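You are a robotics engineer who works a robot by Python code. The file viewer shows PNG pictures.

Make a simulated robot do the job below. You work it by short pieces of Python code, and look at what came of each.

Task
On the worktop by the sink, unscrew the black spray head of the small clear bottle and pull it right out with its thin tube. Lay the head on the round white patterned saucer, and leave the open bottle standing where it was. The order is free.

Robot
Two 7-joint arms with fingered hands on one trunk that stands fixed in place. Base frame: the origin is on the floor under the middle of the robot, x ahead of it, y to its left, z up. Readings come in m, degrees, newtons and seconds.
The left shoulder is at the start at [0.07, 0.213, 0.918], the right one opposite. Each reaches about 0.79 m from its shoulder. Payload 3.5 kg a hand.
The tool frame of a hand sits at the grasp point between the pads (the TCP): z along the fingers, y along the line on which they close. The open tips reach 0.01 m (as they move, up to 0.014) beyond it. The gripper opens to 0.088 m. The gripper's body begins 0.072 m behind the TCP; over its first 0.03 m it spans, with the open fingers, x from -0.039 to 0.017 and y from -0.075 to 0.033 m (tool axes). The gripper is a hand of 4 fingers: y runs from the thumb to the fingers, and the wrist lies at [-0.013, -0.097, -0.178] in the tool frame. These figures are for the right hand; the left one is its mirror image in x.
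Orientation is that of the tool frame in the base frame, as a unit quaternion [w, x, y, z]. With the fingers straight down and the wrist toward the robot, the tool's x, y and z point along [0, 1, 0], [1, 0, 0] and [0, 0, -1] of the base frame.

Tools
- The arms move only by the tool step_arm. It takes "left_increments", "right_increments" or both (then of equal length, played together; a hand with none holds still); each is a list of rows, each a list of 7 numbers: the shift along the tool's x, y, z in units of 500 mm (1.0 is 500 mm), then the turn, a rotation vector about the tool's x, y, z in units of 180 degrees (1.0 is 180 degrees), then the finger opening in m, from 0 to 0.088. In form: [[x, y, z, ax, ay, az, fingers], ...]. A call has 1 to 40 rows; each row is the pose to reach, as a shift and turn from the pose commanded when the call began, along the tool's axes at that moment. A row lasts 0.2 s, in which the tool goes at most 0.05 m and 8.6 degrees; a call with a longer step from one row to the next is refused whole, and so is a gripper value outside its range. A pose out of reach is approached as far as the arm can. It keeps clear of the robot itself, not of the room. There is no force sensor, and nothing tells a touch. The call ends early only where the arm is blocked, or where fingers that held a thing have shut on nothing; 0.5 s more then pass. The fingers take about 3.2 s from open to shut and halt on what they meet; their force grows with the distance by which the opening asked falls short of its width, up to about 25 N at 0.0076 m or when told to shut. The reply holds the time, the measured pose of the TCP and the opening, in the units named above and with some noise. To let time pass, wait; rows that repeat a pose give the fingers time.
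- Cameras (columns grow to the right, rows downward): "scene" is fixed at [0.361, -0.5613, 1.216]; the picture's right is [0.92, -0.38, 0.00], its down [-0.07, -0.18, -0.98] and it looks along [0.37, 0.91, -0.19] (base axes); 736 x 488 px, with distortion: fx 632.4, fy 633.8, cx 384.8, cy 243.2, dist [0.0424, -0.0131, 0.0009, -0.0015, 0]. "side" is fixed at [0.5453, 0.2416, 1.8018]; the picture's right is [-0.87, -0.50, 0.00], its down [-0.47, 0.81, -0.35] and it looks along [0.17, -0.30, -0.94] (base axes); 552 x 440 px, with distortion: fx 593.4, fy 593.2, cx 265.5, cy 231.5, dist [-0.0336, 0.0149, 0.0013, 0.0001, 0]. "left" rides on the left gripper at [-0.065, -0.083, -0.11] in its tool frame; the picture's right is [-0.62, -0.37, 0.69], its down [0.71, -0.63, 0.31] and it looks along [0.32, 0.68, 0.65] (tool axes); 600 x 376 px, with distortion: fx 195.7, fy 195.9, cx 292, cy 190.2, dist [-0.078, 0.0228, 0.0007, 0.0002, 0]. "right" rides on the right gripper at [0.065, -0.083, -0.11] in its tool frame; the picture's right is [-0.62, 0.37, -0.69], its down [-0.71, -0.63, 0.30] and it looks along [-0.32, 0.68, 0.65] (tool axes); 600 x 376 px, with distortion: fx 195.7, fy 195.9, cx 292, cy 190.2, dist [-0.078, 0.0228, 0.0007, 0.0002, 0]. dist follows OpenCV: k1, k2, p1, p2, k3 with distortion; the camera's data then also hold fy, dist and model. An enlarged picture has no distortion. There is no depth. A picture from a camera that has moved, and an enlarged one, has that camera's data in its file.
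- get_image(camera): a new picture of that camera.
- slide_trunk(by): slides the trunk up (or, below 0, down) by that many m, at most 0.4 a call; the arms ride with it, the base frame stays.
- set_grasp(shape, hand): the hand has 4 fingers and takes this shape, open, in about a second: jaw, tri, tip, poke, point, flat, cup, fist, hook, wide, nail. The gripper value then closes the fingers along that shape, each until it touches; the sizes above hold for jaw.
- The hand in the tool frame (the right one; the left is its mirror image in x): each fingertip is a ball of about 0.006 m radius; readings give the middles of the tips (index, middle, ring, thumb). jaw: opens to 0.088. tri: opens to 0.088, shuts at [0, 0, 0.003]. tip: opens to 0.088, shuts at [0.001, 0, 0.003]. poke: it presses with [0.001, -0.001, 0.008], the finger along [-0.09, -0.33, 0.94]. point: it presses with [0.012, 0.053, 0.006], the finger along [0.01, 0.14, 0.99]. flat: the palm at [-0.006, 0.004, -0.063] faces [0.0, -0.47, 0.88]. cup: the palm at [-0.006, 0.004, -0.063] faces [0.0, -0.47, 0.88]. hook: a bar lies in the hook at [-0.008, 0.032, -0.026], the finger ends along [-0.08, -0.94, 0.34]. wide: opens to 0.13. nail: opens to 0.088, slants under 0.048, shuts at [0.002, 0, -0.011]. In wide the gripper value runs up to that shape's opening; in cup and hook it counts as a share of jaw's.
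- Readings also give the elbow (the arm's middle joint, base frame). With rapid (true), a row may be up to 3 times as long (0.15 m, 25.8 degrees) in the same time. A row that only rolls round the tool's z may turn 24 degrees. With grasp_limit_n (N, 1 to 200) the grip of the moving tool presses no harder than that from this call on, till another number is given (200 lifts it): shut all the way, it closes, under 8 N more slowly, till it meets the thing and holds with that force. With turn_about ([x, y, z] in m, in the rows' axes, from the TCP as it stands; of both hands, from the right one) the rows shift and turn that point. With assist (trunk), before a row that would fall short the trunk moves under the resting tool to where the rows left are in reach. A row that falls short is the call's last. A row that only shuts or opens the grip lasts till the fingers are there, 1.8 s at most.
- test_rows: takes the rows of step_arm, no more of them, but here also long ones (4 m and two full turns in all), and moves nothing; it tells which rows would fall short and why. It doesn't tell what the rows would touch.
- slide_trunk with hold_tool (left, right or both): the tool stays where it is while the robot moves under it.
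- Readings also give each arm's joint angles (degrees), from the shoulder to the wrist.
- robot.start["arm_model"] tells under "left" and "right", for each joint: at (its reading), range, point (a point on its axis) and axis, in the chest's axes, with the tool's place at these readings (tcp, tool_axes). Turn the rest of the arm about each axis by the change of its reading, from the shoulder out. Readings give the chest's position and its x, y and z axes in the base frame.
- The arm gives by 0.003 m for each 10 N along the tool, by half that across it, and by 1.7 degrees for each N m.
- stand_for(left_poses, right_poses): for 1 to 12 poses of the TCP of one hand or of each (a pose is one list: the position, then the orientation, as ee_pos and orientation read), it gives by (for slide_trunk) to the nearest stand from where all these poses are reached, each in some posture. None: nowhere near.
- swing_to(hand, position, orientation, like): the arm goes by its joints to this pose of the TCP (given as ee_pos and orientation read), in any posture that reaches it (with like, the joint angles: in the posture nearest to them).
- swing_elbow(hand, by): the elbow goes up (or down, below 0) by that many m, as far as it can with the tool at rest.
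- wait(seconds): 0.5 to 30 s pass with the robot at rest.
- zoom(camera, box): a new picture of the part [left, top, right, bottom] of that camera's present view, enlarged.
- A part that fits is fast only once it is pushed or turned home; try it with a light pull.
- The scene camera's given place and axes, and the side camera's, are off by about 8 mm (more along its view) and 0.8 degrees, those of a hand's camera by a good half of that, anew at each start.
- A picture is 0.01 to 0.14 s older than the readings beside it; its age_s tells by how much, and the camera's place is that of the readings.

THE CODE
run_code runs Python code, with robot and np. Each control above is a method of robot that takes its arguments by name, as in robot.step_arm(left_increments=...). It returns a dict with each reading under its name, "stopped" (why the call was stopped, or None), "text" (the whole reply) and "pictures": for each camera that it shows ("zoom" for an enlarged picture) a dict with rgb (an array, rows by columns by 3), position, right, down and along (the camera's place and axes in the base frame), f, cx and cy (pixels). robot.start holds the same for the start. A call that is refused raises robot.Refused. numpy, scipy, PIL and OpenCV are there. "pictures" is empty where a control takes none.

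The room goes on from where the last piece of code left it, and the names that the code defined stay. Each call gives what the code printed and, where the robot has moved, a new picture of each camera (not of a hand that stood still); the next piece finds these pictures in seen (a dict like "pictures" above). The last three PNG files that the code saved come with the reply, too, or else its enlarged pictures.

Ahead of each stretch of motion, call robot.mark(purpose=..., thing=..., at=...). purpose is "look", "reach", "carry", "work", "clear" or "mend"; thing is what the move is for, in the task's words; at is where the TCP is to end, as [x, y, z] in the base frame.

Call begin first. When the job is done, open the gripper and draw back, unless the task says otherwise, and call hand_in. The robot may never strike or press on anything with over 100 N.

Request:
begin()

```text
The code runs in /workdir/runs/start0.
clock: 0.0
left_ee_pos: [0.4924, 0.2704, 1.2074]
left_orientation: [0.0, 0.707, 0.707, 0.0]
left_gripper_width: 0.0877
left_shape: jaw
left_fingertips: [[-0.0054, 0.0482, 0.0021], [0.009, 0.0499, 0.0024], [0.0235, 0.0498, 0.0002], [-0.0001, -0.0498, 0.0012]]
left_joint angles: [159.9, 2.0, -3.8, 29.8, 35.2, -93.7, -38.9]
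left_elbow: [0.1963, 0.223, 1.185]
right_ee_pos: [0.4994, -0.1029, 1.2203]
right_orientation: [0.0, 0.708, 0.707, 0.0]
right_gripper_width: 0.0874
right_shape: jaw
right_fingertips: [[0.0054, 0.0495, 0.003], [-0.0098, 0.0495, 0.0033], [-0.023, 0.0503, 0.0002], [-0.0006, -0.0509, 0.0011]]
right_joint angles: [152.7, -10.5, 2.5, 13.6, 11.0, -101.6, -0.2]
right_elbow: [0.2278, -0.1564, 1.1606]
trunk travel left (down, up): [-0.481, 0.359]
chest position: [0.0016, -0.0007, 0.9181]
chest axes: [[1.0, -0.0004, -0.0028], [0.0004, 1.0, -0.0005], [0.0028, 0.0005, 1.0]]
at 0 s; pictures: scene, right, left, side
```

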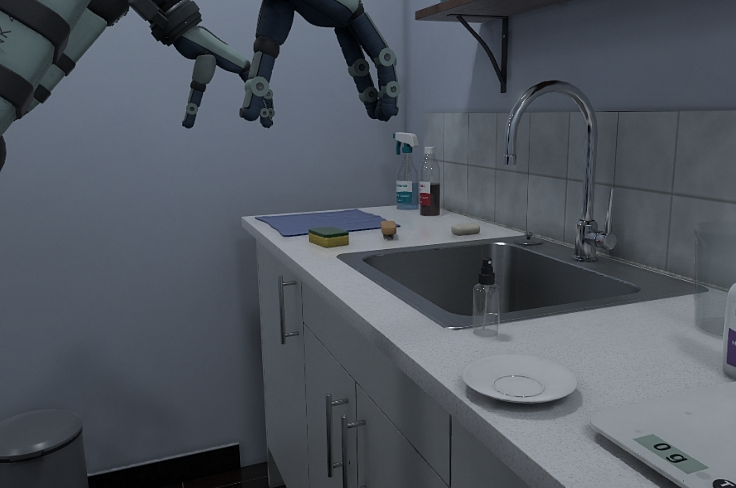

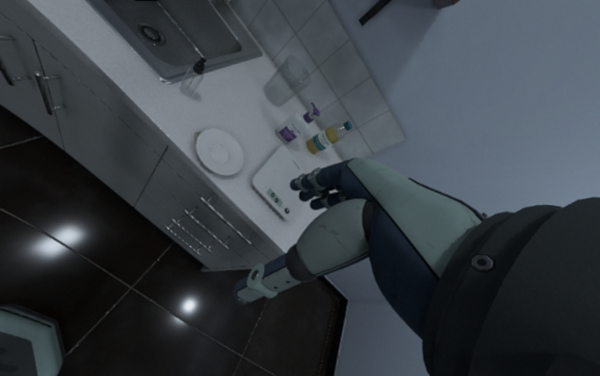

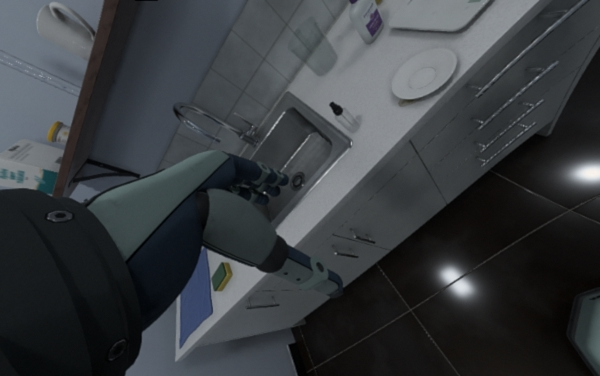

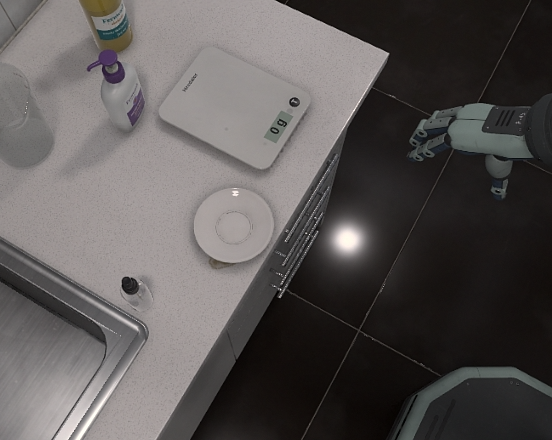

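```python
import numpy as np, json
from PIL import Image
s=robot.start
print(s.keys())
print(json.dumps(s['arm_model'],default=lambda o:np.array(o).tolist()))
for k,p in s['pictures'].items():
    print(k,{a:(b if a!='rgb' else b.shape) for a,b in p.items()})
z1=robot.zoom(camera='scene',box=[436,245,536,345])
z2=robot.zoom(camera='side',box=[90,250,182,342])
z3=robot.zoom(camera='side',box=[180,175,290,285])
for i,z in enumerate([z1,z2,z3]):
    p=z['pictures']['zoom']; print({a:(b if a!='rgb' else b.shape) for a,b in p.items()})
    Image.fromarray(p['rgb']).save(f'z{i}.png')
```

```text
dict_keys(['stopped', 'text', 'clock', 'left_ee_pos', 'left_orientation', 'left_gripper_width', 'left_shape', 'left_fingertips', 'left_joint angles', 'left_elbow', 'right_ee_pos', 'right_orientation', 'right_gripper_width', 'right_shape', 'right_fingertips', 'right_joint angles', 'right_elbow', 'trunk travel left (down, up)', 'chest position', 'chest axes', 'pictures', 'arm_model'])
{"left": {"at": [159.94, 2.0, -3.79, 29.85, 35.25, -93.66, -38.94], "range": [[-66.0, 170.0], [-23.0, 147.0], [-147.0, 147.0], [2.0, 144.0], [-84.0, 84.0], [-115.0, 115.0], [-172.0, 172.0]], "point": [[0.0675, 0.1449, 0.0004], [0.0675, 0.2124, 0.0005], [0.0976, 0.2154, 0.0837], [0.1949, 0.2245, 0.2679], [0.3451, 0.2372, 0.4329], [0.387, 0.2826, 0.4706], [0.4203, 0.2826, 0.4268]], "axis": [[0.0, -1.0, -0.0005], [-0.9403, -0.0002, 0.3403], [-0.3401, -0.0345, -0.9397], [-0.074, 0.9972, -0.0098], [-0.6438, -0.0403, 0.7641], [0.4999, -0.7782, 0.3802], [-0.6055, -0.0001, 0.7959]], "slides": [false, false, false, false, false, false, false], "tcp": [0.4847, 0.27, 0.2932], "tool_axes": [[0.0004, 1.0, 0.0004], [1.0, -0.0004, 0.0046], [0.0046, 0.0004, -1.0]]}, "right": {"at": [152.66, -10.48, 2.53, 13.59, 11.01, -101.62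, -0.19], "range": [[-66.0, 170.0], [-23.0, 147.0], [-147.0, 147.0], [2.0, 144.0], [-84.0, 84.0], [-115.0, 115.0], [-172.0, 172.0]], "point": [[0.0675, -0.1459, 0.0003], [0.0675, -0.2134, 0.0002], [0.1072, -0.1973, 0.0777], [0.2256, -0.1586, 0.245], [0.3466, -0.1172, 0.4282], [0.3941, -0.1176, 0.4828], [0.4275, -0.1175, 0.4391]], "axis": [[0.0, -1.0, -0.0005], [0.8896, 0.0002, -0.4568], [0.4492, 0.1814, 0.8748], [-0.1223, 0.9824, -0.1409], [0.7547, -0.0002, -0.6561], [-0.0031, -1.0, -0.0033], [0.607, 0.0007, -0.7947]], "slides": [false, false, false, false, false, false, false], "tcp": [0.4921, -0.1048, 0.3056], "tool_axes": [[0.0006, 1.0, 0.0013], [1.0, -0.0006, 0.0065], [0.0065, 0.0013, -1.0]]}}
scene {'position': array([ 0.361 , -0.5613,  1.216 ]), 'right': array([ 0.9244, -0.3815,  0.    ]), 'down': array([-0.0738, -0.1788, -0.9811]), 'along': array([ 0.3743,  0.9069, -0.1934]), 'f': 632.4, 'cx': 384.8, 'cy': 243.2, 'fy': 633.8, 'dist': array([ 0.0424, -0.0131,  0.0009, -0.0015,  0.    ]), 'model': 'radial', 'age_s': 0.034, 'rgb': (488, 736, 3)}
right {'position': array([ 0.4162, -0.0393,  1.3298]), 'right': array([ 0.367 , -0.6203,  0.6933]), 'down': array([-0.6305, -0.7138, -0.3048]), 'along': array([ 0.684 , -0.3253, -0.6531]), 'f': 195.7, 'cx': 292.0, 'cy': 190.2, 'fy': 195.9, 'dist': array([-0.078 ,  0.0228,  0.0007,  0.0002,  0.    ]), 'model': 'radial', 'age_s': 0.028, 'rgb': (376, 600, 3)}
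left {'position': array([0.4078, 0.206 , 1.3175]), 'right': array([-0.3695, -0.621 , -0.6912]), 'down': array([-0.63  ,  0.7142, -0.305 ]), 'along': array([ 0.6832,  0.3227, -0.6551]), 'f': 195.7, 'cx': 292.0, 'cy': 190.2, 'fy': 195.9, 'dist': array([-0.078 ,  0.0228,  0.0007,  0.0002,  0.    ]), 'model': 'radial', 'age_s': 0.035, 'rgb': (376, 600, 3)}
side {'position': array([0.5453, 0.2416, 1.8018]), 'right': array([-0.8667, -0.4989,  0.    ]), 'down': array([-0.4676,  0.8123, -0.3486]), 'along': array([ 0.1739, -0.3021, -0.9373]), 'f': 593.4, 'cx': 265.5, 'cy': 231.5, 'fy': 593.2, 'dist': array([-0.0336,  0.0149,  0.0013,  0.0001,  0.    ]), 'model': 'radial', 'age_s': 0.042, 'rgb': (440, 552, 3)}
{'position': array([ 0.361 , -0.5613,  1.216 ]), 'right': array([ 0.9244, -0.3815,  0.    ]), 'down': array([-0.0738, -0.1788, -0.9811]), 'along': array([ 0.3743,  0.9069, -0.1934]), 'f': 3084.7, 'cx': -125.1, 'cy': -8.6, 'age_s': 0.034, 'rgb': (486, 736, 3)}
{'position': array([0.5453, 0.2416, 1.8018]), 'right': array([-0.8667, -0.4989,  0.    ]), 'down': array([-0.4676,  0.8123, -0.3486]), 'along': array([ 0.1739, -0.3021, -0.9373]), 'f': 2847.6, 'cx': 899.1, 'cy': -88.9, 'age_s': 0.042, 'rgb': (443, 552, 3)}
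{'position': array([0.5453, 0.2416, 1.8018]), 'right': array([-0.8667, -0.4989,  0.    ]), 'down': array([-0.4676,  0.8123, -0.3486]), 'along': array([ 0.1739, -0.3021, -0.9373]), 'f': 2384.8, 'cx': 398.8, 'cy': 227.5, 'age_s': 0.042, 'rgb': (443, 552, 3)}
at 0 s; pictures: z0.png, z1.png, z2.png
```

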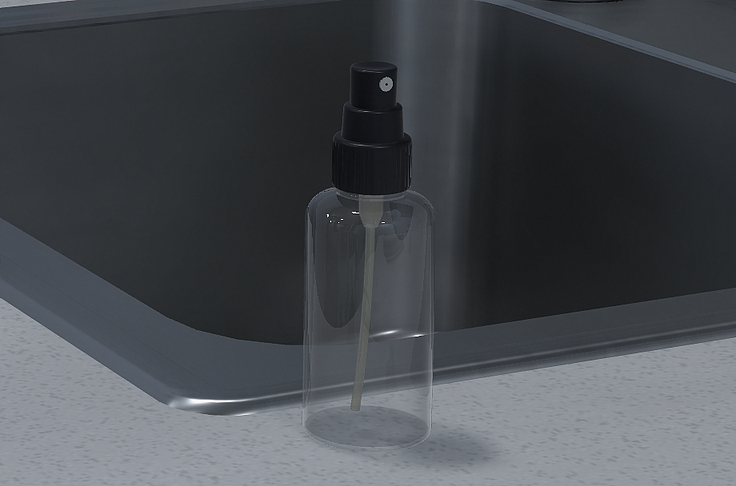

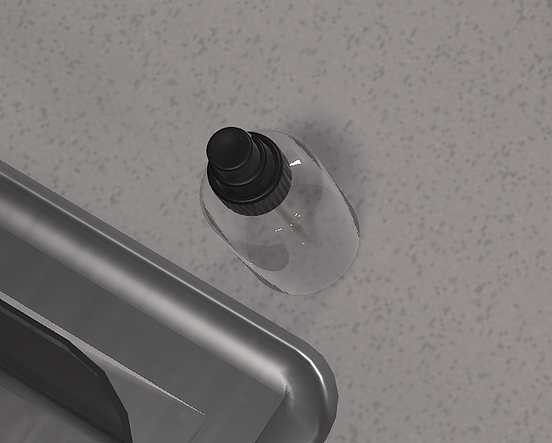

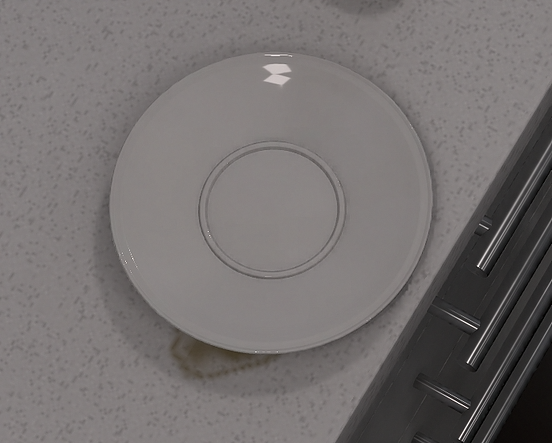

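```python
import cv2
from scipy.spatial.transform import Rotation as Rot
def ray(p,u,v):
    if 'dist' in p:
        K=np.array([[p['f'],0,p['cx']],[0,p['fy'],p['cy']],[0,0,1]])
        x,y=cv2.undistortPoints(np.array([[[u,v]]],float),K,np.array(p['dist']))[0,0]
    else:
        x=(u-p['cx'])/p['f'];y=(v-p['cy'])/p['f']
    d=np.array(p['right'])*x+np.array(p['down'])*y+np.array(p['along'])
    return np.array(p['position']),d/np.linalg.norm(d)
def proj(p,X):
    X=np.atleast_2d(X)-np.array(p['position'])
    c=np.stack([X@p['right'],X@p['down'],X@p['along']],1)
    if 'dist' in p:
        K=np.array([[p['f'],0,p['cx']],[0,p['fy'],p['cy']],[0,0,1]])
        return cv2.projectPoints(c,np.zeros(3),np.zeros(3),K,np.array(p['dist']))[0][:,0]
    return np.stack([c[:,0]/c[:,2]*p['f']+p['cx'],c[:,1]/c[:,2]*p['f']+p['cy']],1)
def tri(rs):
    A=np.zeros((3,3));b=np.zeros(3)
    for o,d in rs:
        M=np.eye(3)-np.outer(d,d);A+=M;b+=M@o
    X=np.linalg.solve(A,b)
    return X,[round(float(np.linalg.norm(np.cross(X-o,d))),4) for o,d in rs]
def onz(r,z):
    o,d=r;return o+d*(z-o[2])/d[2]
np.set_printoptions(precision=4,suppress=True)
A=z1['pictures']['zoom'];B=z2['pictures']['zoom'];C=z3['pictures']['zoom']
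top=tri([ray(A,373.5,66),ray(B,229,148)]);print('top',top)
bot=tri([ray(A,366.5,425),ray(B,305,240)]);print('bot',bot)
zr=robot.zoom(camera='right',box=[160,45,235,110])['pictures']['zoom']
zl=robot.zoom(camera='left',box=[310,85,385,145])['pictures']['zoom']
zs=robot.zoom(camera='scene',box=[450,335,590,425])['pictures']['zoom']
for n,p in zip('abc',[zr,zl,zs]):
    Image.fromarray(p['rgb']).save(n+'.png');print({a:(b if a!='rgb' else b.shape) for a,b in p.items()})
```

```text
top (array([0.8094, 0.1511, 1.0334]), [0.0057, 0.0057])
bot (array([0.8094, 0.1506, 0.9293]), [0.0045, 0.0045])
{'position': array([ 0.4162, -0.0393,  1.3298]), 'right': array([ 0.367 , -0.6203,  0.6933]), 'down': array([-0.6305, -0.7138, -0.3048]), 'along': array([ 0.684 , -0.3253, -0.6531]), 'f': 1011.8, 'cx': 813.6, 'cy': 799.1, 'age_s': 0.028, 'rgb': (377, 600, 3)}
{'position': array([0.4078, 0.206 , 1.3175]), 'right': array([-0.3695, -0.621 , -0.6912]), 'down': array([-0.63  ,  0.7142, -0.305 ]), 'along': array([ 0.6832,  0.3227, -0.6551]), 'f': 1155.9, 'cx': -38.6, 'cy': 644.7, 'age_s': 0.035, 'rgb': (377, 600, 3)}
{'position': array([ 0.361 , -0.5613,  1.216 ]), 'right': array([ 0.9244, -0.3815,  0.    ]), 'down': array([-0.0738, -0.1788, -0.9811]), 'along': array([ 0.3743,  0.9069, -0.1934]), 'f': 3340.3, 'cx': -343.7, 'cy': -474.6, 'age_s': 0.034, 'rgb': (486, 736, 3)}
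at 0 s; pictures: a.png, b.png, c.png
```

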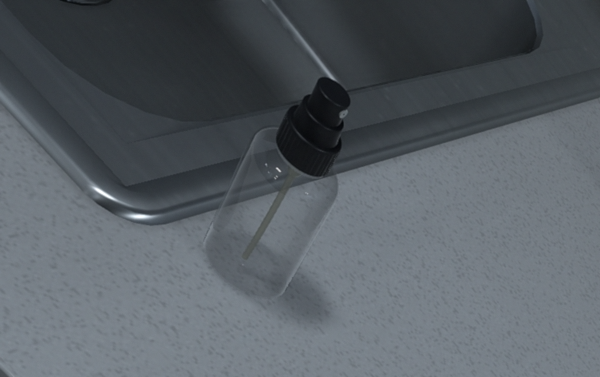

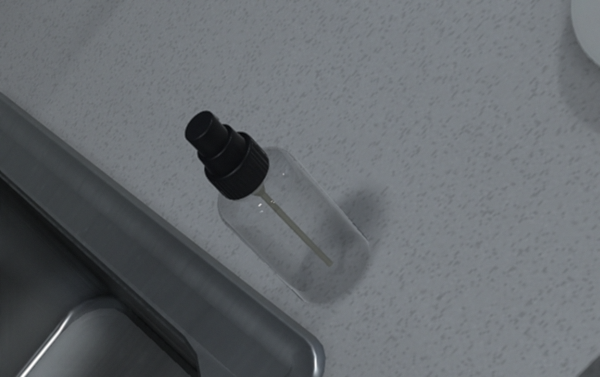

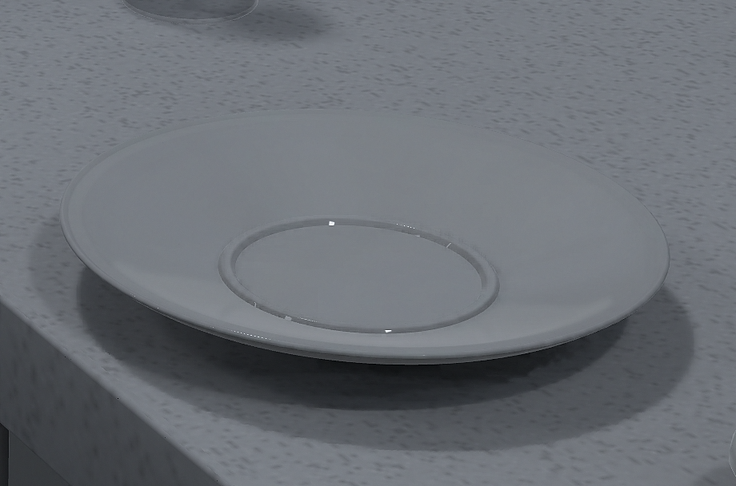

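```python
rt=[ray(A,373.5,66),ray(B,229,148),ray(zr,335,92),ray(zl,199,125)]
print('top',tri(rt), tri(rt[2:]))
rb=[ray(A,366.5,425),ray(B,305,240),ray(zr,246,264),ray(zl,333,266)]
print('bot',tri(rb), tri(rb[2:]))
rtube=[ray(A,355.5,409),ray(B,306,240),ray(zr,245,257),ray(zl,331,264)]
print('tube',tri(rtube), tri(rtube[2:]))
rs=[ray(C,272,209),ray(zs,359,275)]
print('saucer',tri(rs))
top=tri(rt)[0]
# profile from the scene zoom
def onvert(p,u,v,xy):
    o,d=ray(p,u,v); n=np.array([xy[0]-o[0],xy[1]-o[1],0]);n/=np.linalg.norm(n)
    t=(np.array([xy[0],xy[1],0])-o)@n/(d@n); return o+d*t
for name,(u1,u2,v) in dict(top=(350,397,67),btn_bot=(349,397,104),mid_top=(343,403,108),mid_bot=(342,404,135),col_top=(333,412,141),col_bot=(332,411,184),shoulder=(306,435,215),bottom=(302,431,425),tube=(351,360,409)).items():
    a=onvert(A,u1,v,top);b=onvert(A,u2,v,top);print(name,(a+b)/2,np.linalg.norm(a-b))
zr2=robot.zoom(camera='right',box=[180,115,260,190])['pictures']['zoom']
zl2=robot.zoom(camera='left',box=[380,35,470,115])['pictures']['zoom']
for n,p in zip('ab',[zr2,zl2]):
    Image.fromarray(p['rgb']).save(n+'.png')
zs2=robot.zoom(camera='scene',box=[160,0,420,172])['pictures']['zoom'];Image.fromarray(zs2['rgb']).save('c.png')
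```

```text
top (array([0.8067, 0.1502, 1.0258]), [0.0069, 0.0105, 0.0088, 0.0032]) (array([0.8023, 0.1497, 1.0216]), [0.0028, 0.0028])
bot (array([0.8053, 0.1496, 0.9219]), [0.0067, 0.0103, 0.0098, 0.0037]) (array([0.7998, 0.149 , 0.9179]), [0.003, 0.003])
tube (array([0.8027, 0.1502, 0.9269]), [0.0067, 0.0111, 0.0094, 0.0042]) (array([0.7972, 0.1495, 0.9228]), [0.0026, 0.0026])
saucer (array([ 0.7486, -0.0182,  0.931 ]), [0.0055, 0.0055])
top [0.8037 0.152  1.0315] 0.012760784474228157
btn_bot [0.8039 0.1519 1.0211] 0.01306340686944455
mid_top [0.8039 0.1519 1.02  ] 0.01633339776472181
mid_bot [0.8041 0.1518 1.0123] 0.01690668628339364
col_top [0.804  0.1518 1.0106] 0.021551807167293872
col_bot [0.8041 0.1518 0.9984] 0.021613154436380094
shoulder [0.8041 0.1518 0.9895] 0.035366449046532904
bottom [0.8047 0.1514 0.9284] 0.03586658413885447
tube [0.8021 0.153  0.9329] 0.002502751906070561
at 0 s; pictures: a.png, b.png, c.png
```

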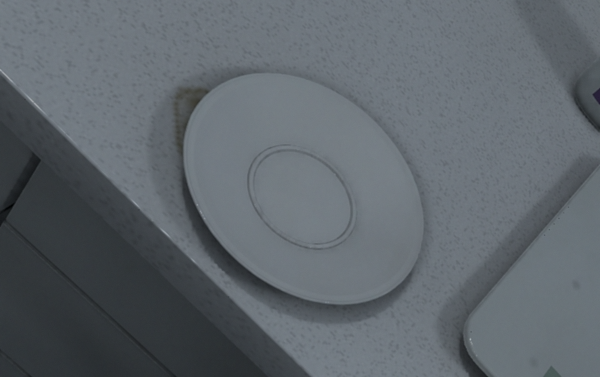

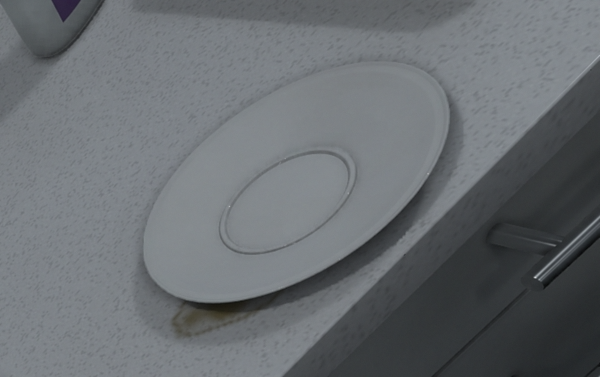

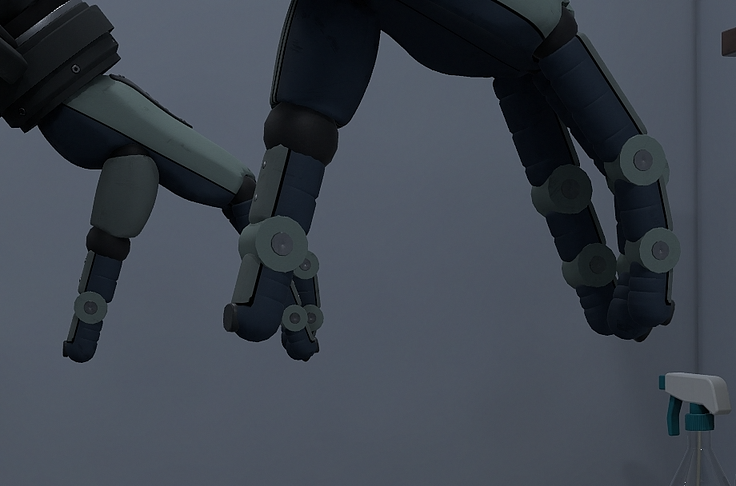

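```python
from scipy.optimize import least_squares
AM=s['arm_model']
def fk(hand,q,allpts=False):
    m=AM[hand];T=np.eye(4);pts=[]
    for i in range(7):
        a=np.array(m['axis'][i]);a=a/np.linalg.norm(a);p=np.array(m['point'][i])
        pts.append(T[:3,:3]@p+T[:3,3])
        th=np.radians(q[i]-m['at'][i]);K=np.array([[0,-a[2],a[1]],[a[2],0,-a[0]],[-a[1],a[0],0]])
        R=np.eye(3)+np.sin(th)*K+(1-np.cos(th))*K@K
        M=np.eye(4);M[:3,:3]=R;M[:3,3]=p-R@p;T=T@M
    P=T[:3,:3]@np.array(m['tcp'])+T[:3,3];R=T[:3,:3]@np.array(m['tool_axes']).T
    return (P,R,pts) if allpts else (P,R)
def ik(hand,P,R,cz,q0,w=0.0002):
    m=AM[hand];lo,hi=np.array(m['range']).T
    Pc=np.array(P)-np.array([0.005,0,cz-0.002])
    def f(q):
        p,r=fk(hand,q);return np.r_[(p-Pc)*10,Rot.from_matrix(r.T@R).as_rotvec(),w*(q-q0)]
    r=least_squares(f,np.clip(q0,lo+2.1,hi-2.1),bounds=(lo+2,hi-2),x_scale=50,max_nfev=60)
    e=f(r.x);return r.x,np.linalg.norm(e[:3])/10,np.degrees(np.linalg.norm(e[3:6]))
def q2R(q): return Rot.from_quat([q[1],q[2],q[3],q[0]]).as_matrix()
def R2q(R):
    q=Rot.from_matrix(R).as_quat();return [float(q[3]),float(q[0]),float(q[1]),float(q[2])]
rs=[ray(C,272,209),ray(zs,359,275),ray(zr2,302,197),ray(zl2,288,201)]
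print('saucer',tri(rs),tri(rs[2:]))
# rim circle fits
def fitcirc(obs,x0):
    def f(x):
        return np.concatenate([[np.linalg.norm(onz(ray(p,u,v),x[2])[:2]-x[:2])-x[3] for u,v in uv] for p,uv in obs])
    r=least_squares(f,x0);return r.x,np.abs(r.fun).max()
oC=(C,[(110,205),(272,53),(433,200),(268,353),(150,102),(390,312)])
oS=(zs,[(60,212),(669,260),(330,110),(400,360),(150,138),(590,168),(150,308)])
oR=(zr2,[(183,155),(265,73),(424,225),(340,304),(370,120),(230,256)])
oL=(zl2,[(144,250),(210,302),(450,110),(385,62),(250,113),(370,235)])
print(fitcirc([oC,oS],[.745,-.02,.94,.06]),fitcirc([oR,oL],[.745,-.02,.94,.06]))
P0=s['pictures']
for u,v in [(388,54),(270,253),(160,438)]: print('edge',onz(ray(P0['side'],u,v),0.922))
for u,v in [(262,168),(311,100),(160,120),(210,46)]: print('scale',onz(ray(P0['side'],u,v),0.94))
print('edge R',onz(ray(zr2,0,70),0.919),onz(ray(zr2,310,375),0.919),'edge L',onz(ray(zl2,285,375),0.919),onz(ray(zl2,598,57),0.919))
z=robot.zoom(camera='scene',box=[446,252,526,342])['pictures']['zoom']
im=Image.fromarray(np.clip(z['rgb'][:,200:540].astype(float)*2.0,0,255).astype(np.uint8));im.resize((im.width*2,im.height*2),Image.LANCZOS).save('a.png')
```

```text
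saucer (array([ 0.7434, -0.0192,  0.925 ]), [0.0117, 0.0053, 0.0098, 0.0039]) (array([ 0.7349, -0.0183,  0.9247]), [0.0029, 0.0029])
(array([ 0.7491, -0.0183,  0.94  ,  0.0634]), np.float64(0.0077971361103981035)) (array([ 0.7351, -0.0188,  0.9356,  0.061 ]), np.float64(0.006015525530482763))
edge [ 0.6878 -0.4454  0.922 ]
edge [ 0.6846 -0.0144  0.922 ]
edge [0.6826 0.3003 0.922 ]
scale [ 0.7647 -0.1282  0.94  ]
scale [ 0.757  -0.2806  0.94  ]
scale [ 0.9572 -0.1206  0.94  ]
scale [ 0.9641 -0.2898  0.94  ]
edge R [0.6674 0.0943 0.919 ] [ 0.6655 -0.0825  0.919 ] edge L [0.6716 0.0514 0.919 ] [ 0.674  -0.1045  0.919 ]
at 0 s; pictures: a.png
```

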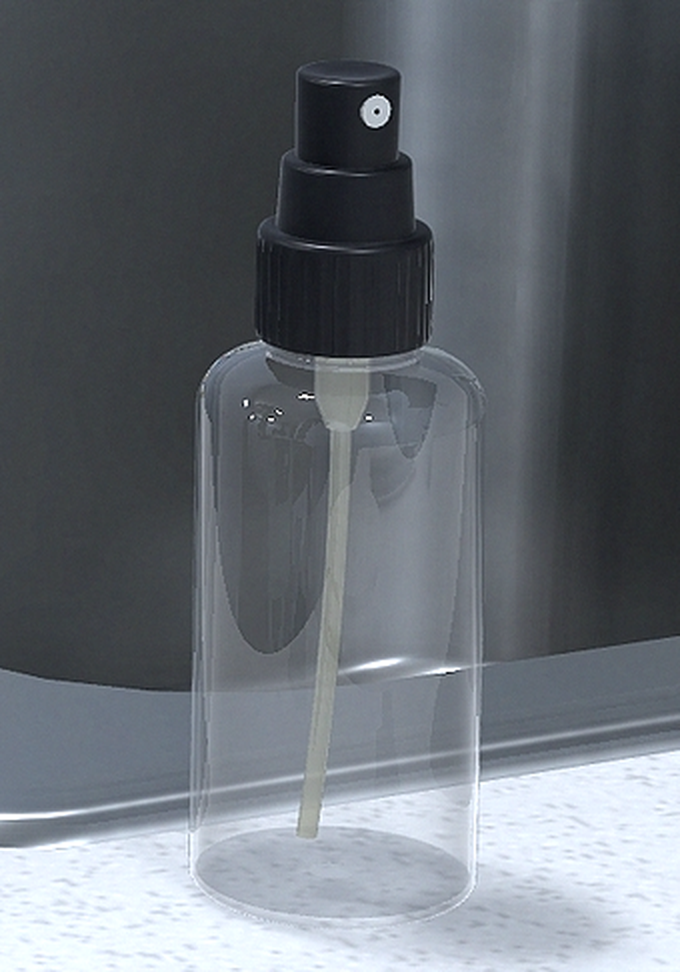

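```python
import time
def Rz(a): return Rot.from_euler('z',a,degrees=True).as_matrix()
def Ry(a): return Rot.from_euler('y',a,degrees=True).as_matrix()
def Rx(a): return Rot.from_euler('x',a,degrees=True).as_matrix()
L0=np.array([[0,0,-1],[0,1,0],[1,0,0]],float).T
D0=np.array([[0,1,0],[1,0,0],[0,0,-1]],float).T
def Lside(psi,tau): return Rz(psi)@Ry(tau)@L0
qL=np.array(AM['left']['at']);qR=np.array(AM['right']['at'])
t=time.time()
for cz in [0.918,1.05,1.15]:
  for psi in [-20,-35,-50,-65]:
    q,e,a=ik('left',[0.802,0.15,0.965],Lside(psi,10),cz,np.array([60,10,0,50,0,0,0.]))
    print(cz,psi,q.round(0),round(e,4),round(a,1),(fk('left',q,True)[2][3]+[0,0,cz]).round(3))
print(time.time()-t)
def tilt(az,g): # tilt the vertical by g toward azimuth az
    return Rz(az)@Ry(g)@Rz(-az)
def rollrange(W,T,cz):
    out=[]
    q0,e,a=ik('right',W,T@Rz(15)@D0,cz,np.array([90,20,0,50,0,-70,0.]))
    if e>.001 or a>.5: return None
    for sg in (-1,1):
        q=q0.copy();r=15
        while abs(r)<200:
            q2,e,a=ik('right',W,T@Rz(r+sg*10)@D0,cz,q)
            if e>.001 or a>.5 or q2[3]<12: break
            q=q2;r+=sg*10
        out.append((r,q.round(0)))
    return out
for W in ([0.72,0.05,1.03],[0.70,-0.02,1.06],[0.62,0.0,1.05],[0.55,0,1.05]):
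  for g in (0,20,35):
    for cz in (0.95,1.15):
        print(W,g,cz,rollrange(W,tilt(-160,g),cz))
```

```text
0.918 -20 [117.   6.  52.  51.  41.  31.  56.] 0.0 0.0 [0.34  0.223 1.035]
0.918 -35 [118.  17.  49.  61.  21.  24.  43.] 0.0 0.0 [0.33  0.279 1.039]
0.918 -50 [117.  22.  44.  57.   2.   8.  36.] 0.0 0.0 [0.327 0.302 1.029]
0.918 -65 [109.  21.  45.  39. -12. -15.  34.] 0.0 0.0 [0.342 0.298 0.992]
1.05 -20 [98. 13. 63. 56. 26. 50. 40.] 0.0 0.0 [0.359 0.256 1.08 ]
1.05 -35 [103.  20.  50.  62.   7.  36.  36.] 0.0 0.0 [0.35  0.29  1.097]
1.05 -50 [103.  22.  42.  57. -10.  17.  32.] 0.0 0.0 [0.346 0.305 1.091]
1.05 -65 [ 94.  20.  43.  36. -23.  -8.  31.] 0.0 0.0 [0.352 0.296 1.051]
1.15 -20 [85. 10. 61. 47. 10. 51. 32.] 0.0 0.0 [0.36  0.241 1.111]
1.15 -35 [89. 16. 48. 52. -4. 37. 32.] 0.0 0.0 [0.357 0.272 1.127]
1.15 -50 [ 87.  17.  41.  43. -19.  18.  31.] 0.0 0.0 [0.354 0.282 1.116]
1.15 -65 [ 73.  11.  93.  12.  -6. -27. -13.] 0.0005 0.4 [0.35  0.243 1.064]
0.5922465324401855
[0.72, 0.05, 1.03] 0 0.95 None
[0.72, 0.05, 1.03] 0 1.15 None
[0.72, 0.05, 1.03] 20 0.95 [(15, array([115., -19.,  -8.,   4., -17., -51.,  28.])), (15, array([115., -19.,  -8.,   4., -17., -51.,  28.]))]
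[0.72, 0.05, 1.03] 20 1.15 [(-35, array([ 89., -21., 129.,  18.,  26.,  68., -74.])), (65, array([101.,  -9.,  18.,  20., -24., -39., -41.]))]
[0.72, 0.05, 1.03] 35 0.95 None
[0.72, 0.05, 1.03] 35 1.15 [(-55, array([ 89., -21., 119.,  20.,  36.,  70., -33.])), (95, array([ 96.,  -8.,  41.,  13., -14., -53., -93.]))]
[0.7, -0.02, 1.06] 0 0.95 None
[0.7, -0.02, 1.06] 0 1.15 [(-5, array([121., -21.,   6.,  41.,  15., -44.,  14.])), (45, array([110.,  -7.,  16.,  23., -15., -55., -22.]))]
[0.7, -0.02, 1.06] 20 0.95 [(15, array([122., -11., -39.,   4., -56., -34.,  64.])), (15, array([122., -11., -39.,   4., -56., -34.,  64.]))]
[0.7, -0.02, 1.06] 20 1.15 [(-35, array([123., -21.,  26.,  51.,  48., -18.,  30.])), (85, array([103.,   0.,  32.,  19., -24., -61., -66.]))]
[0.7, -0.02, 1.06] 35 0.95 None
[0.7, -0.02, 1.06] 35 1.15 [(-65, array([104., -21.,  83.,  15.,  76.,  31.,  17.])), (115, array([ 101.,   -1.,   40.,   14.,  -17.,  -71., -106.]))]
[0.62, 0.0, 1.05] 0 0.95 [(-5, array([144., -21.,  12.,  41.,  18., -65.,  11.])), (55, array([127.,  -6.,  29.,  20., -12., -78., -24.]))]
[0.62, 0.0, 1.05] 0 1.15 [(-25, array([129., -21.,  35.,  56.,  57., -30.,  11.])), (95, array([105.,  -4.,  36.,  21., -20., -81., -63.]))]
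[0.62, 0.0, 1.05] 20 0.95 [(-25, array([155., -21.,  24.,  64.,  35., -38.,  29.])), (95, array([124.,  -0.,  41.,  23., -22., -80., -62.]))]
[0.62, 0.0, 1.05] 20 1.15 [(-55, array([123., -21.,  50.,  54.,  78., -11.,  40.])), (135, array([ 104.,   -6.,   36.,   18.,  -22.,  -90., -103.]))]
[0.62, 0.0, 1.05] 35 0.95 [(-55, array([142., -21.,  49.,  45.,  78., -20.,  33.])), (125, array([122.,  -2.,  44.,  18., -21., -88., -94.]))]
[0.62, 0.0, 1.05] 35 1.15 [(-75, array([124., -21.,  50.,  59.,  79., -10.,  69.])), (205, array([ 108.,  -17.,    6.,   16.,  -44.,  -95., -142.]))]
[0.55, 0, 1.05] 0 0.95 None
[0.55, 0, 1.05] 0 1.15 [(-35, array([140., -21.,  41.,  76.,  60., -31.,  31.])), (135, array([ 106.,   -5.,   42.,   26.,  -25., -101.,  -87.]))]
[0.55, 0, 1.05] 20 0.95 None
[0.55, 0, 1.05] 20 1.15 [(-65, array([134., -21.,  51.,  74.,  79., -21.,  62.])), (205, array([ 114.,  -16.,   19.,   30.,  -49., -107., -131.]))]
[0.55, 0, 1.05] 35 0.95 None
[0.55, 0, 1.05] 35 1.15 [(-205, array([112.,   9.,  85.,  62.,  78., -37., 168.])), (205, array([ 141.,  -21.,   13.,   71.,  -13.,  -68., -169.]))]
at 0 s; pictures: none, as the robot has not moved
```

```python
def pose(P,R): return [float(x) for x in P]+R2q(R)
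BOT=np.array([0.802,0.150,0.920])
for W,g,az in (([0.69,0.0,1.06],30,-160),([0.68,0.0,1.06],30,-150),([0.68,0.0,1.06],30,-170),([0.68,-0.02,1.06],25,-160),([0.68,0.03,1.06],30,-150),([0.68,0.0,1.06],30,-135)):
    T=tilt(az,g);u=T[:,2]
    for cz in (1.10,1.16):
        rr=rollrange(W,T,cz)
        ll=[]
        for psi in (-60,-75,-90):
            q,e,a=ik('left',np.array(W)-0.033*u,T@Lside(psi,8),cz,np.array([90,16,48,52,-4,37,32.]));ll.append((psi,round(e,4),int(q[3]),int(q[4])))
        print(W,g,az,cz,rr and [r[0] for r in rr],ll)
za=robot.zoom(camera='side',box=[395,75,552,205])['pictures']['zoom']
zb=robot.zoom(camera='scene',box=[90,0,290,135])['pictures']['zoom']
def save(p,n,g=1.6,sc=1):
    im=Image.fromarray((255*(p['rgb']/255.)**(1/g)).astype(np.uint8))
    if sc!=1: im=im.resize((int(im.width*sc),int(im.height*sc)),Image.LANCZOS)
    im.save(n+'.png')
save(za,'a');save(zb,'b')
for h,p in (('right',za),('left',zb),('right',zs2),('left',zs2)):
    R=q2R(s[h+'_orientation']);P=np.array(s[h+'_ee_pos'])
    sg=1 if h=='right' else -1
    print(h,proj(p,P+np.array(list(s[h+'_fingertips'])+[[.065*sg,-.083,-.11],[-.013*sg,-.097,-.178]])@R.T).round(0).tolist(),p['f'])
```

```text
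[0.69, 0.0, 1.06] 30 -160 1.1 [-45, 105] [(-60, np.float64(0.0), 71, -49), (-75, np.float64(0.0), 65, -47), (-90, np.float64(0.0), 49, -48)]
[0.69, 0.0, 1.06] 30 -160 1.16 [-55, 105] [(-60, np.float64(0.0), 61, -54), (-75, np.float64(0.0), 56, -52), (-90, np.float64(0.0), 38, -53)]
[0.68, 0.0, 1.06] 30 -150 1.1 [-55, 105] [(-60, np.float64(0.0), 79, -45), (-75, np.float64(0.0), 74, -41), (-90, np.float64(0.0), 61, -41)]
[0.68, 0.0, 1.06] 30 -150 1.16 [-55, 115] [(-60, np.float64(0.0), 71, -52), (-75, np.float64(0.0), 67, -48), (-90, np.float64(0.0), 54, -47)]
[0.68, 0.0, 1.06] 30 -170 1.1 [-75, 105] [(-60, np.float64(0.0), 69, -56), (-75, np.float64(0.0), 64, -53), (-90, np.float64(0.0), 48, -53)]
[0.68, 0.0, 1.06] 30 -170 1.16 [-85, 115] [(-60, np.float64(0.0), 59, -60), (-75, np.float64(0.0), 53, -58), (-90, np.float64(0.0), 34, -58)]
[0.68, -0.02, 1.06] 25 -160 1.1 [-45, 105] [(-60, np.float64(0.0), 77, -43), (-75, np.float64(0.0), 71, -42), (-90, np.float64(0.0), 57, -43)]
[0.68, -0.02, 1.06] 25 -160 1.16 [-55, 105] [(-60, np.float64(0.0), 69, -49), (-75, np.float64(0.0), 63, -48), (-90, np.float64(0.0), 49, -49)]
[0.68, 0.03, 1.06] 30 -150 1.1 [-65, 105] [(-60, np.float64(0.0), 80, -48), (-75, np.float64(0.0), 74, -43), (-90, np.float64(0.0), 61, -43)]
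[0.68, 0.03, 1.06] 30 -150 1.16 [-65, 105] [(-60, np.float64(0.0), 72, -55), (-75, np.float64(0.0), 67, -50), (-90, np.float64(0.0), 54, -49)]
[0.68, 0.0, 1.06] 30 -135 1.1 [-55, 95] [(-60, np.float64(0.0), 86, -32), (-75, np.float64(0.0), 80, -30), (-90, np.float64(0.0), 67, -31)]
[0.68, 0.0, 1.06] 30 -135 1.16 [-55, 105] [(-60, np.float64(0.0), 79, -40), (-75, np.float64(0.0), 75, -37), (-90, np.float64(0.0), 63, -36)]
right [[81.0, 307.0], [100.0, 272.0], [117.0, 235.0], [378.0, 432.0], [565.0, 523.0], [878.0, 174.0]] 1995.5
left [[649.0, 453.0], [645.0, 453.0], [636.0, 446.0], [362.0, 451.0], [248.0, 81.0], [174.0, -108.0]] 2291.7
right [[624.0, 328.0], [645.0, 329.0], [668.0, 316.0], [258.0, 319.0], [71.0, -110.0], [18.0, -538.0]] 1800.2
left [[307.0, 356.0], [304.0, 357.0], [297.0, 352.0], [82.0, 355.0], [-7.0, 64.0], [-65.0, -84.0]] 1800.2
at 0 s; pictures: a.png, b.png
```

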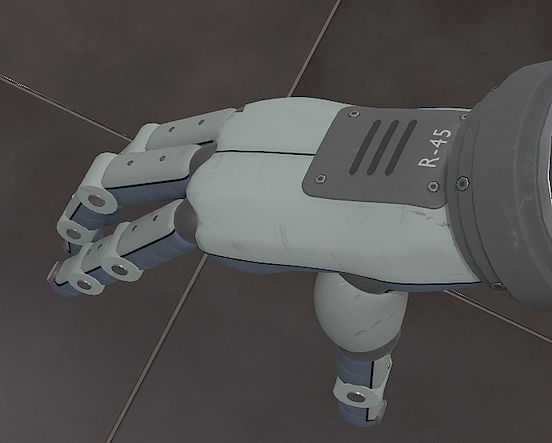

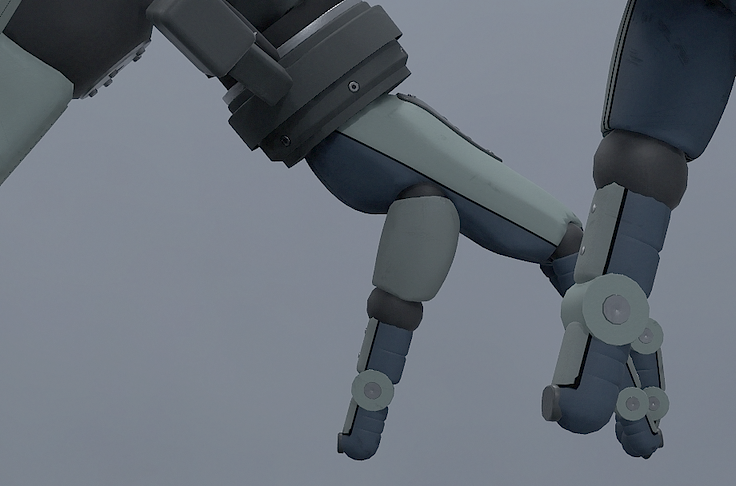

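```python
from scipy.spatial.transform import Slerp
CMD={h:[np.array(s[h+'_ee_pos']),q2R(s[h+'_orientation']),0.088] for h in ('left','right')}
last=s
def show(r):
    global last
    last=r
    print('t',r['clock'],'stopped',r['stopped'],'chest',r['chest position'])
    for h in ('left','right'):
        P=np.array(r[h+'_ee_pos']);R=q2R(r[h+'_orientation'])
        print(h,P,'err mm',((P-CMD[h][0])*1000).round(1),'deg',np.degrees(Rot.from_matrix(CMD[h][1].T@R).as_rotvec()).round(1),'w',r[h+'_gripper_width'],'q',r[h+'_joint angles'],'elb',r[h+'_elbow'])
        print('   tips',np.array(r[h+'_fingertips']).tolist())
def rows(h,path):
    P0_,R0_,_=CMD[h]
    return [[float(x) for x in np.r_[R0_.T@(P-P0_)/0.5,Rot.from_matrix(R0_.T@R).as_rotvec()/np.pi,g]] for P,R,g in path]
def args(left,right):
    k={}
    if left is not None:k['left_increments']=rows('left',left)
    if right is not None:k['right_increments']=rows('right',right)
    return k
def steps(h,path):
    pp=[CMD[h]]+list(path)
    return round(max(np.linalg.norm(b[0]-a[0]) for a,b in zip(pp,pp[1:])),4),round(max(np.degrees(Rot.from_matrix(a[1].T@b[1]).magnitude()) for a,b in zip(pp,pp[1:])),2)
def test(left=None,right=None):
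    for h,p in (('left',left),('right',right)):
        if p is not None: print(h,len(p),'rows, max step',steps(h,p))
    r=robot.test_rows(**args(left,right));print(r['text']);return r
def go(left=None,right=None,**kw):
    r=robot.step_arm(**args(left,right),**kw)
    for h,p in (('left',left),('right',right)):
        if p is not None: CMD[h]=[np.array(p[-1][0]),np.array(p[-1][1]),p[-1][2]]
    show(r);return r
def ease(n,a=0.25):
    t=np.arange(1,n+1)/n;v=1/(1-a)
    return np.where(t<a,v*t*t/(2*a),np.where(t>1-a,1-v*(1-t)**2/(2*a),v*(t-a/2)))
def bez(pts,t):
    pts=[np.array(p,float) for p in pts]
    while len(pts)>1: pts=[a+(b-a)*t for a,b in zip(pts,pts[1:])]
    return pts[0]
def slerp(Ra,Rb,t): return Ra@Rot.from_rotvec(Rot.from_matrix(Ra.T@Rb).as_rotvec()*float(np.clip(t,0,1))).as_matrix()
def curve(start,via,P,R,g,n,r0=0,r1=1,a=0.25):
    return [(bez([start[0]]+list(via)+[P],t),slerp(start[1],R,(t-r0)/(r1-r0)),start[2]+(g-start[2])*t) for t in ease(n,a)]
RG=Lside(-40,7);PG=np.array([0.803,0.150,0.969]);PRE=PG-0.06*RG[:,2]
print(robot.stand_for(left_poses=[pose(PRE,RG),pose(PG,RG)])['text'])
print(ik('left',PG,RG,1.14,np.array([90,16,48,52,-4,37,32.])))
robot.mark(purpose='reach',thing='small clear bottle',at=PG.tolist())
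r=robot.slide_trunk(by=0.22,hold_tool='both');show(r)
path=curve(CMD['left'],[PRE-0.09*RG[:,2]+[0,0,0.02]],PRE,RG,0.075,22,r1=0.92)
test(left=path)
```

```text
by: 0.0
(array([ 89.43  ,  17.1532,  45.1215,  50.6986, -11.9662,  32.1156,
        31.7045]), np.float64(8.253032481540415e-07), np.float64(0.0025484701021027114))
t 3.7 stopped None chest [0.0032, 0.0009, 1.1379]
left [0.4913 0.2704 1.2065] err mm [-1.1  0.  -0.9] deg [ 0.1 -0.1  0.2] w 0.0877 q [168.4, 36.5, 38.1, 97.7, 61.6, -28.7, -36.6] elb [0.1432, 0.3747, 1.379]
   tips [[-0.0054, 0.0482, 0.0021], [0.009, 0.0499, 0.0024], [0.0235, 0.0498, 0.0002], [-0.0001, -0.0498, 0.0012]]
right [ 0.4987 -0.1046  1.2197] err mm [-0.7 -1.7 -0.6] deg [ 0.   0.  -0.1] w 0.0876 q [167.3, 10.9, 40.7, 94.5, 47.2, -36.3, -9.8] elb [0.1558, -0.2503, 1.4178]
   tips [[0.0054, 0.0495, 0.003], [-0.0098, 0.0495, 0.0033], [-0.023, 0.0503, 0.0002], [-0.0006, -0.0509, 0.0011]]
left 22 rows, max step (np.float64(0.0293), np.float64(6.23))
every row is in reach
left fingertips at the last pose, as now bent (base frame): [[0.788, 0.224, 0.982], [0.788, 0.225, 0.968], [0.785, 0.228, 0.955], [0.724, 0.149, 0.977]]
at 4 s; pictures: scene, side
```

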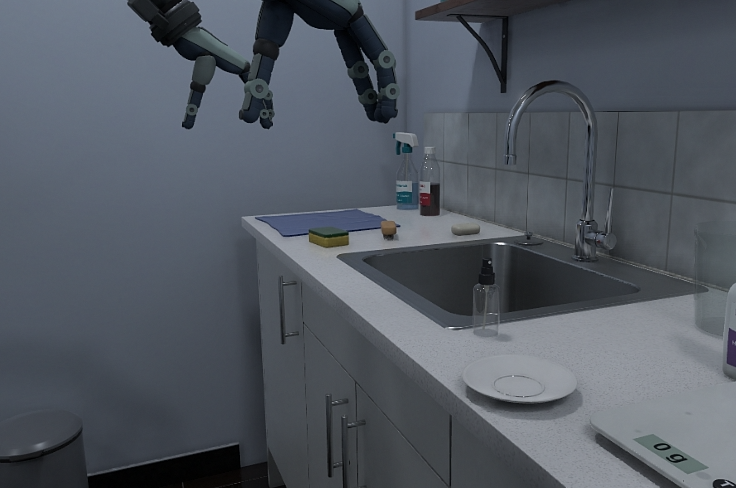

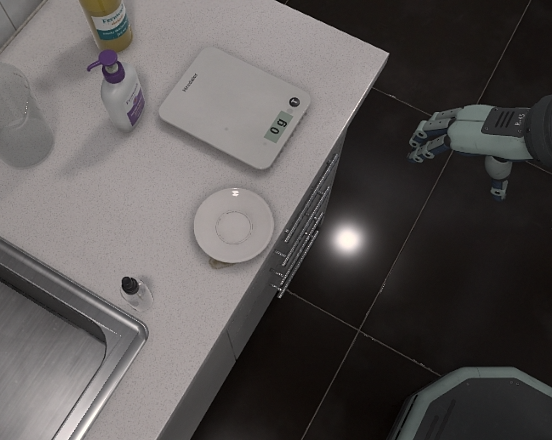

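```python
for h in CMD: CMD[h][0]=(CMD[h][0]+np.array(last[h+'_ee_pos']))/2; CMD[h][1]=D0.copy()
path=curve(CMD['left'],[PRE-0.09*RG[:,2]+[0,0,0.02]],PRE,RG,0.075,19,r1=0.92)
HL=np.array([[.039,.035,-.06],[.039,.06,-.03],[.049,-.045,-.11],[.06,-.097,-.178],[0,-.057,.009],[.03,.056,.006]])
print('lowest',min((P+HL@R.T)[:,2].min() for P,R,g in path),steps('left',path))
r=go(left=path)
pl=robot.get_image(camera='left')['pictures']['left']
print(proj(pl,[[.803,.15,.92],[.803,.15,1.024]]))
```

```text
lowest 0.9384521346319458 (np.float64(0.0332), np.float64(7.21))
t 8.6 stopped None chest [0.0043, -0.0001, 1.1377]
left [0.7556 0.1878 0.9778] err mm [-1.8 -0.5  1.5] deg [ 0.3  0.1 -0.2] w 0.0735 q [89.6, 34.3, 56.3, 72.6, -18.8, 36.1, 11.6] elb [0.3278, 0.3605, 1.1193]
   tips [[-0.005, 0.0441, 0.0026], [0.009, 0.0442, 0.0038], [0.0227, 0.044, -0.0007], [-0.0009, -0.0448, 0.0019]]
right [ 0.4991 -0.1038  1.2201] err mm [ 0.  -0.   0.1] deg [0.  0.  0.1] w 0.0876 q [167.5, 11.0, 40.8, 94.7, 47.2, -36.3, -9.8] elb [0.1534, -0.2491, 1.4192]
   tips [[0.0054, 0.0495, 0.003], [-0.0098, 0.0495, 0.0033], [-0.023, 0.0503, 0.0002], [-0.0006, -0.0509, 0.0011]]
[[311.1435 266.6985]
 [379.0893 196.8522]]
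at 9 s; pictures: scene, left, side
```

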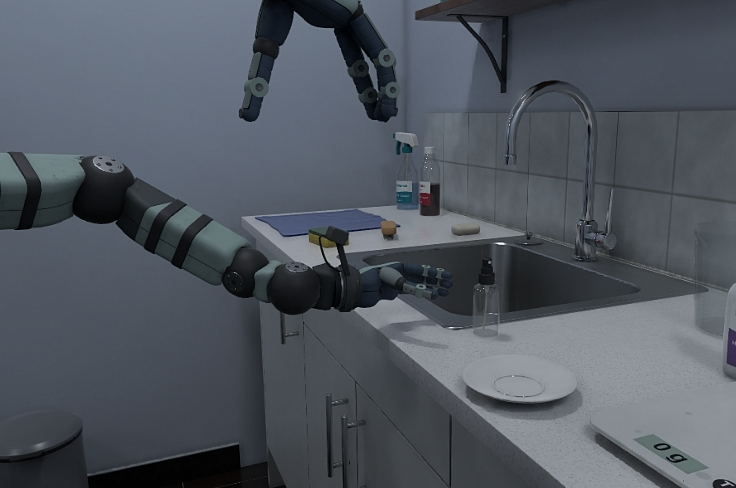

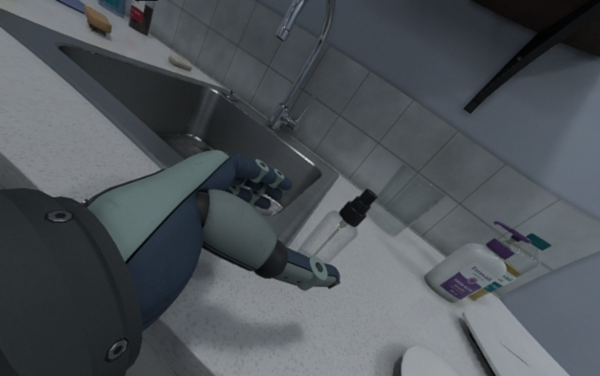

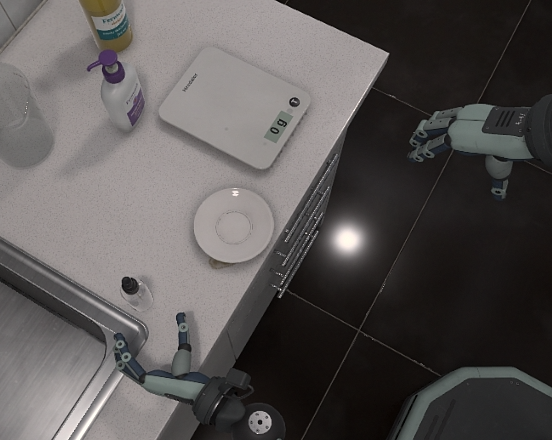

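```python
from PIL import ImageDraw
def zoom(cam,box): return robot.zoom(camera=cam,box=[int(round(b)) for b in box])['pictures']['zoom']
def tipsW(r,h): return np.array(r[h+'_ee_pos'])+np.array(r[h+'_fingertips'])@q2R(r[h+'_orientation']).T
def overlay(p,n,balls=(),pts=(),g=1.6,sc=1.5,lines=()):
    im=Image.fromarray((255*(p['rgb']/255.)**(1/g)).astype(np.uint8));im=im.resize((int(im.width*sc),int(im.height*sc)),Image.LANCZOS);d=ImageDraw.Draw(im)
    for X in balls:
        u,v=(proj(p,X)[0]+.5)*sc-.5;rr=0.006*p['f']/((X-p['position'])@p['along'])*sc
        d.ellipse([u-rr,v-rr,u+rr,v+rr],outline=(255,0,0))
    for X in pts:
        u,v=(proj(p,X)[0]+.5)*sc-.5;d.line([u-5,v,u+5,v],fill=(0,255,0));d.line([u,v-5,u,v+5],fill=(0,255,0))
    for L in lines:
        d.line([tuple(x) for x in (proj(p,L)+.5)*sc-.5],fill=(255,255,0))
    im.save(n+'.png')
r1=r;tw=tipsW(r1,'left')
a1=zoom('scene',[385,250,515,345]);b1=zoom('side',[100,268,210,360]);c1=zoom('left',[245,160,405,300])
for p,n in ((a1,'a'),(b1,'b'),(c1,'c')): overlay(p,n,tw,[[.803,.15,.92],[.803,.15,1.024]])
print(robot.get_image(camera='left').keys())
for p in (a1,b1,c1): print(((proj(p,tw)+.5)*1.5-.5).round(0).tolist())
print(c1['position'],pl['position'])
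```

```text
dict_keys(['stopped', 'text', 'taken', 'pictures'])
[[560.0, 259.0], [556.0, 331.0], [522.0, 396.0], [444.0, 407.0]]
[[176.0, 547.0], [193.0, 562.0], [217.0, 602.0], [625.0, 400.0]]
[[292.0, 111.0], [260.0, 154.0], [213.0, 188.0], [469.0, 481.0]]
[0.6257 0.1911 1.0562] [0.6257 0.1911 1.0562]
at 9 s; pictures: a.png, b.png, c.png
```

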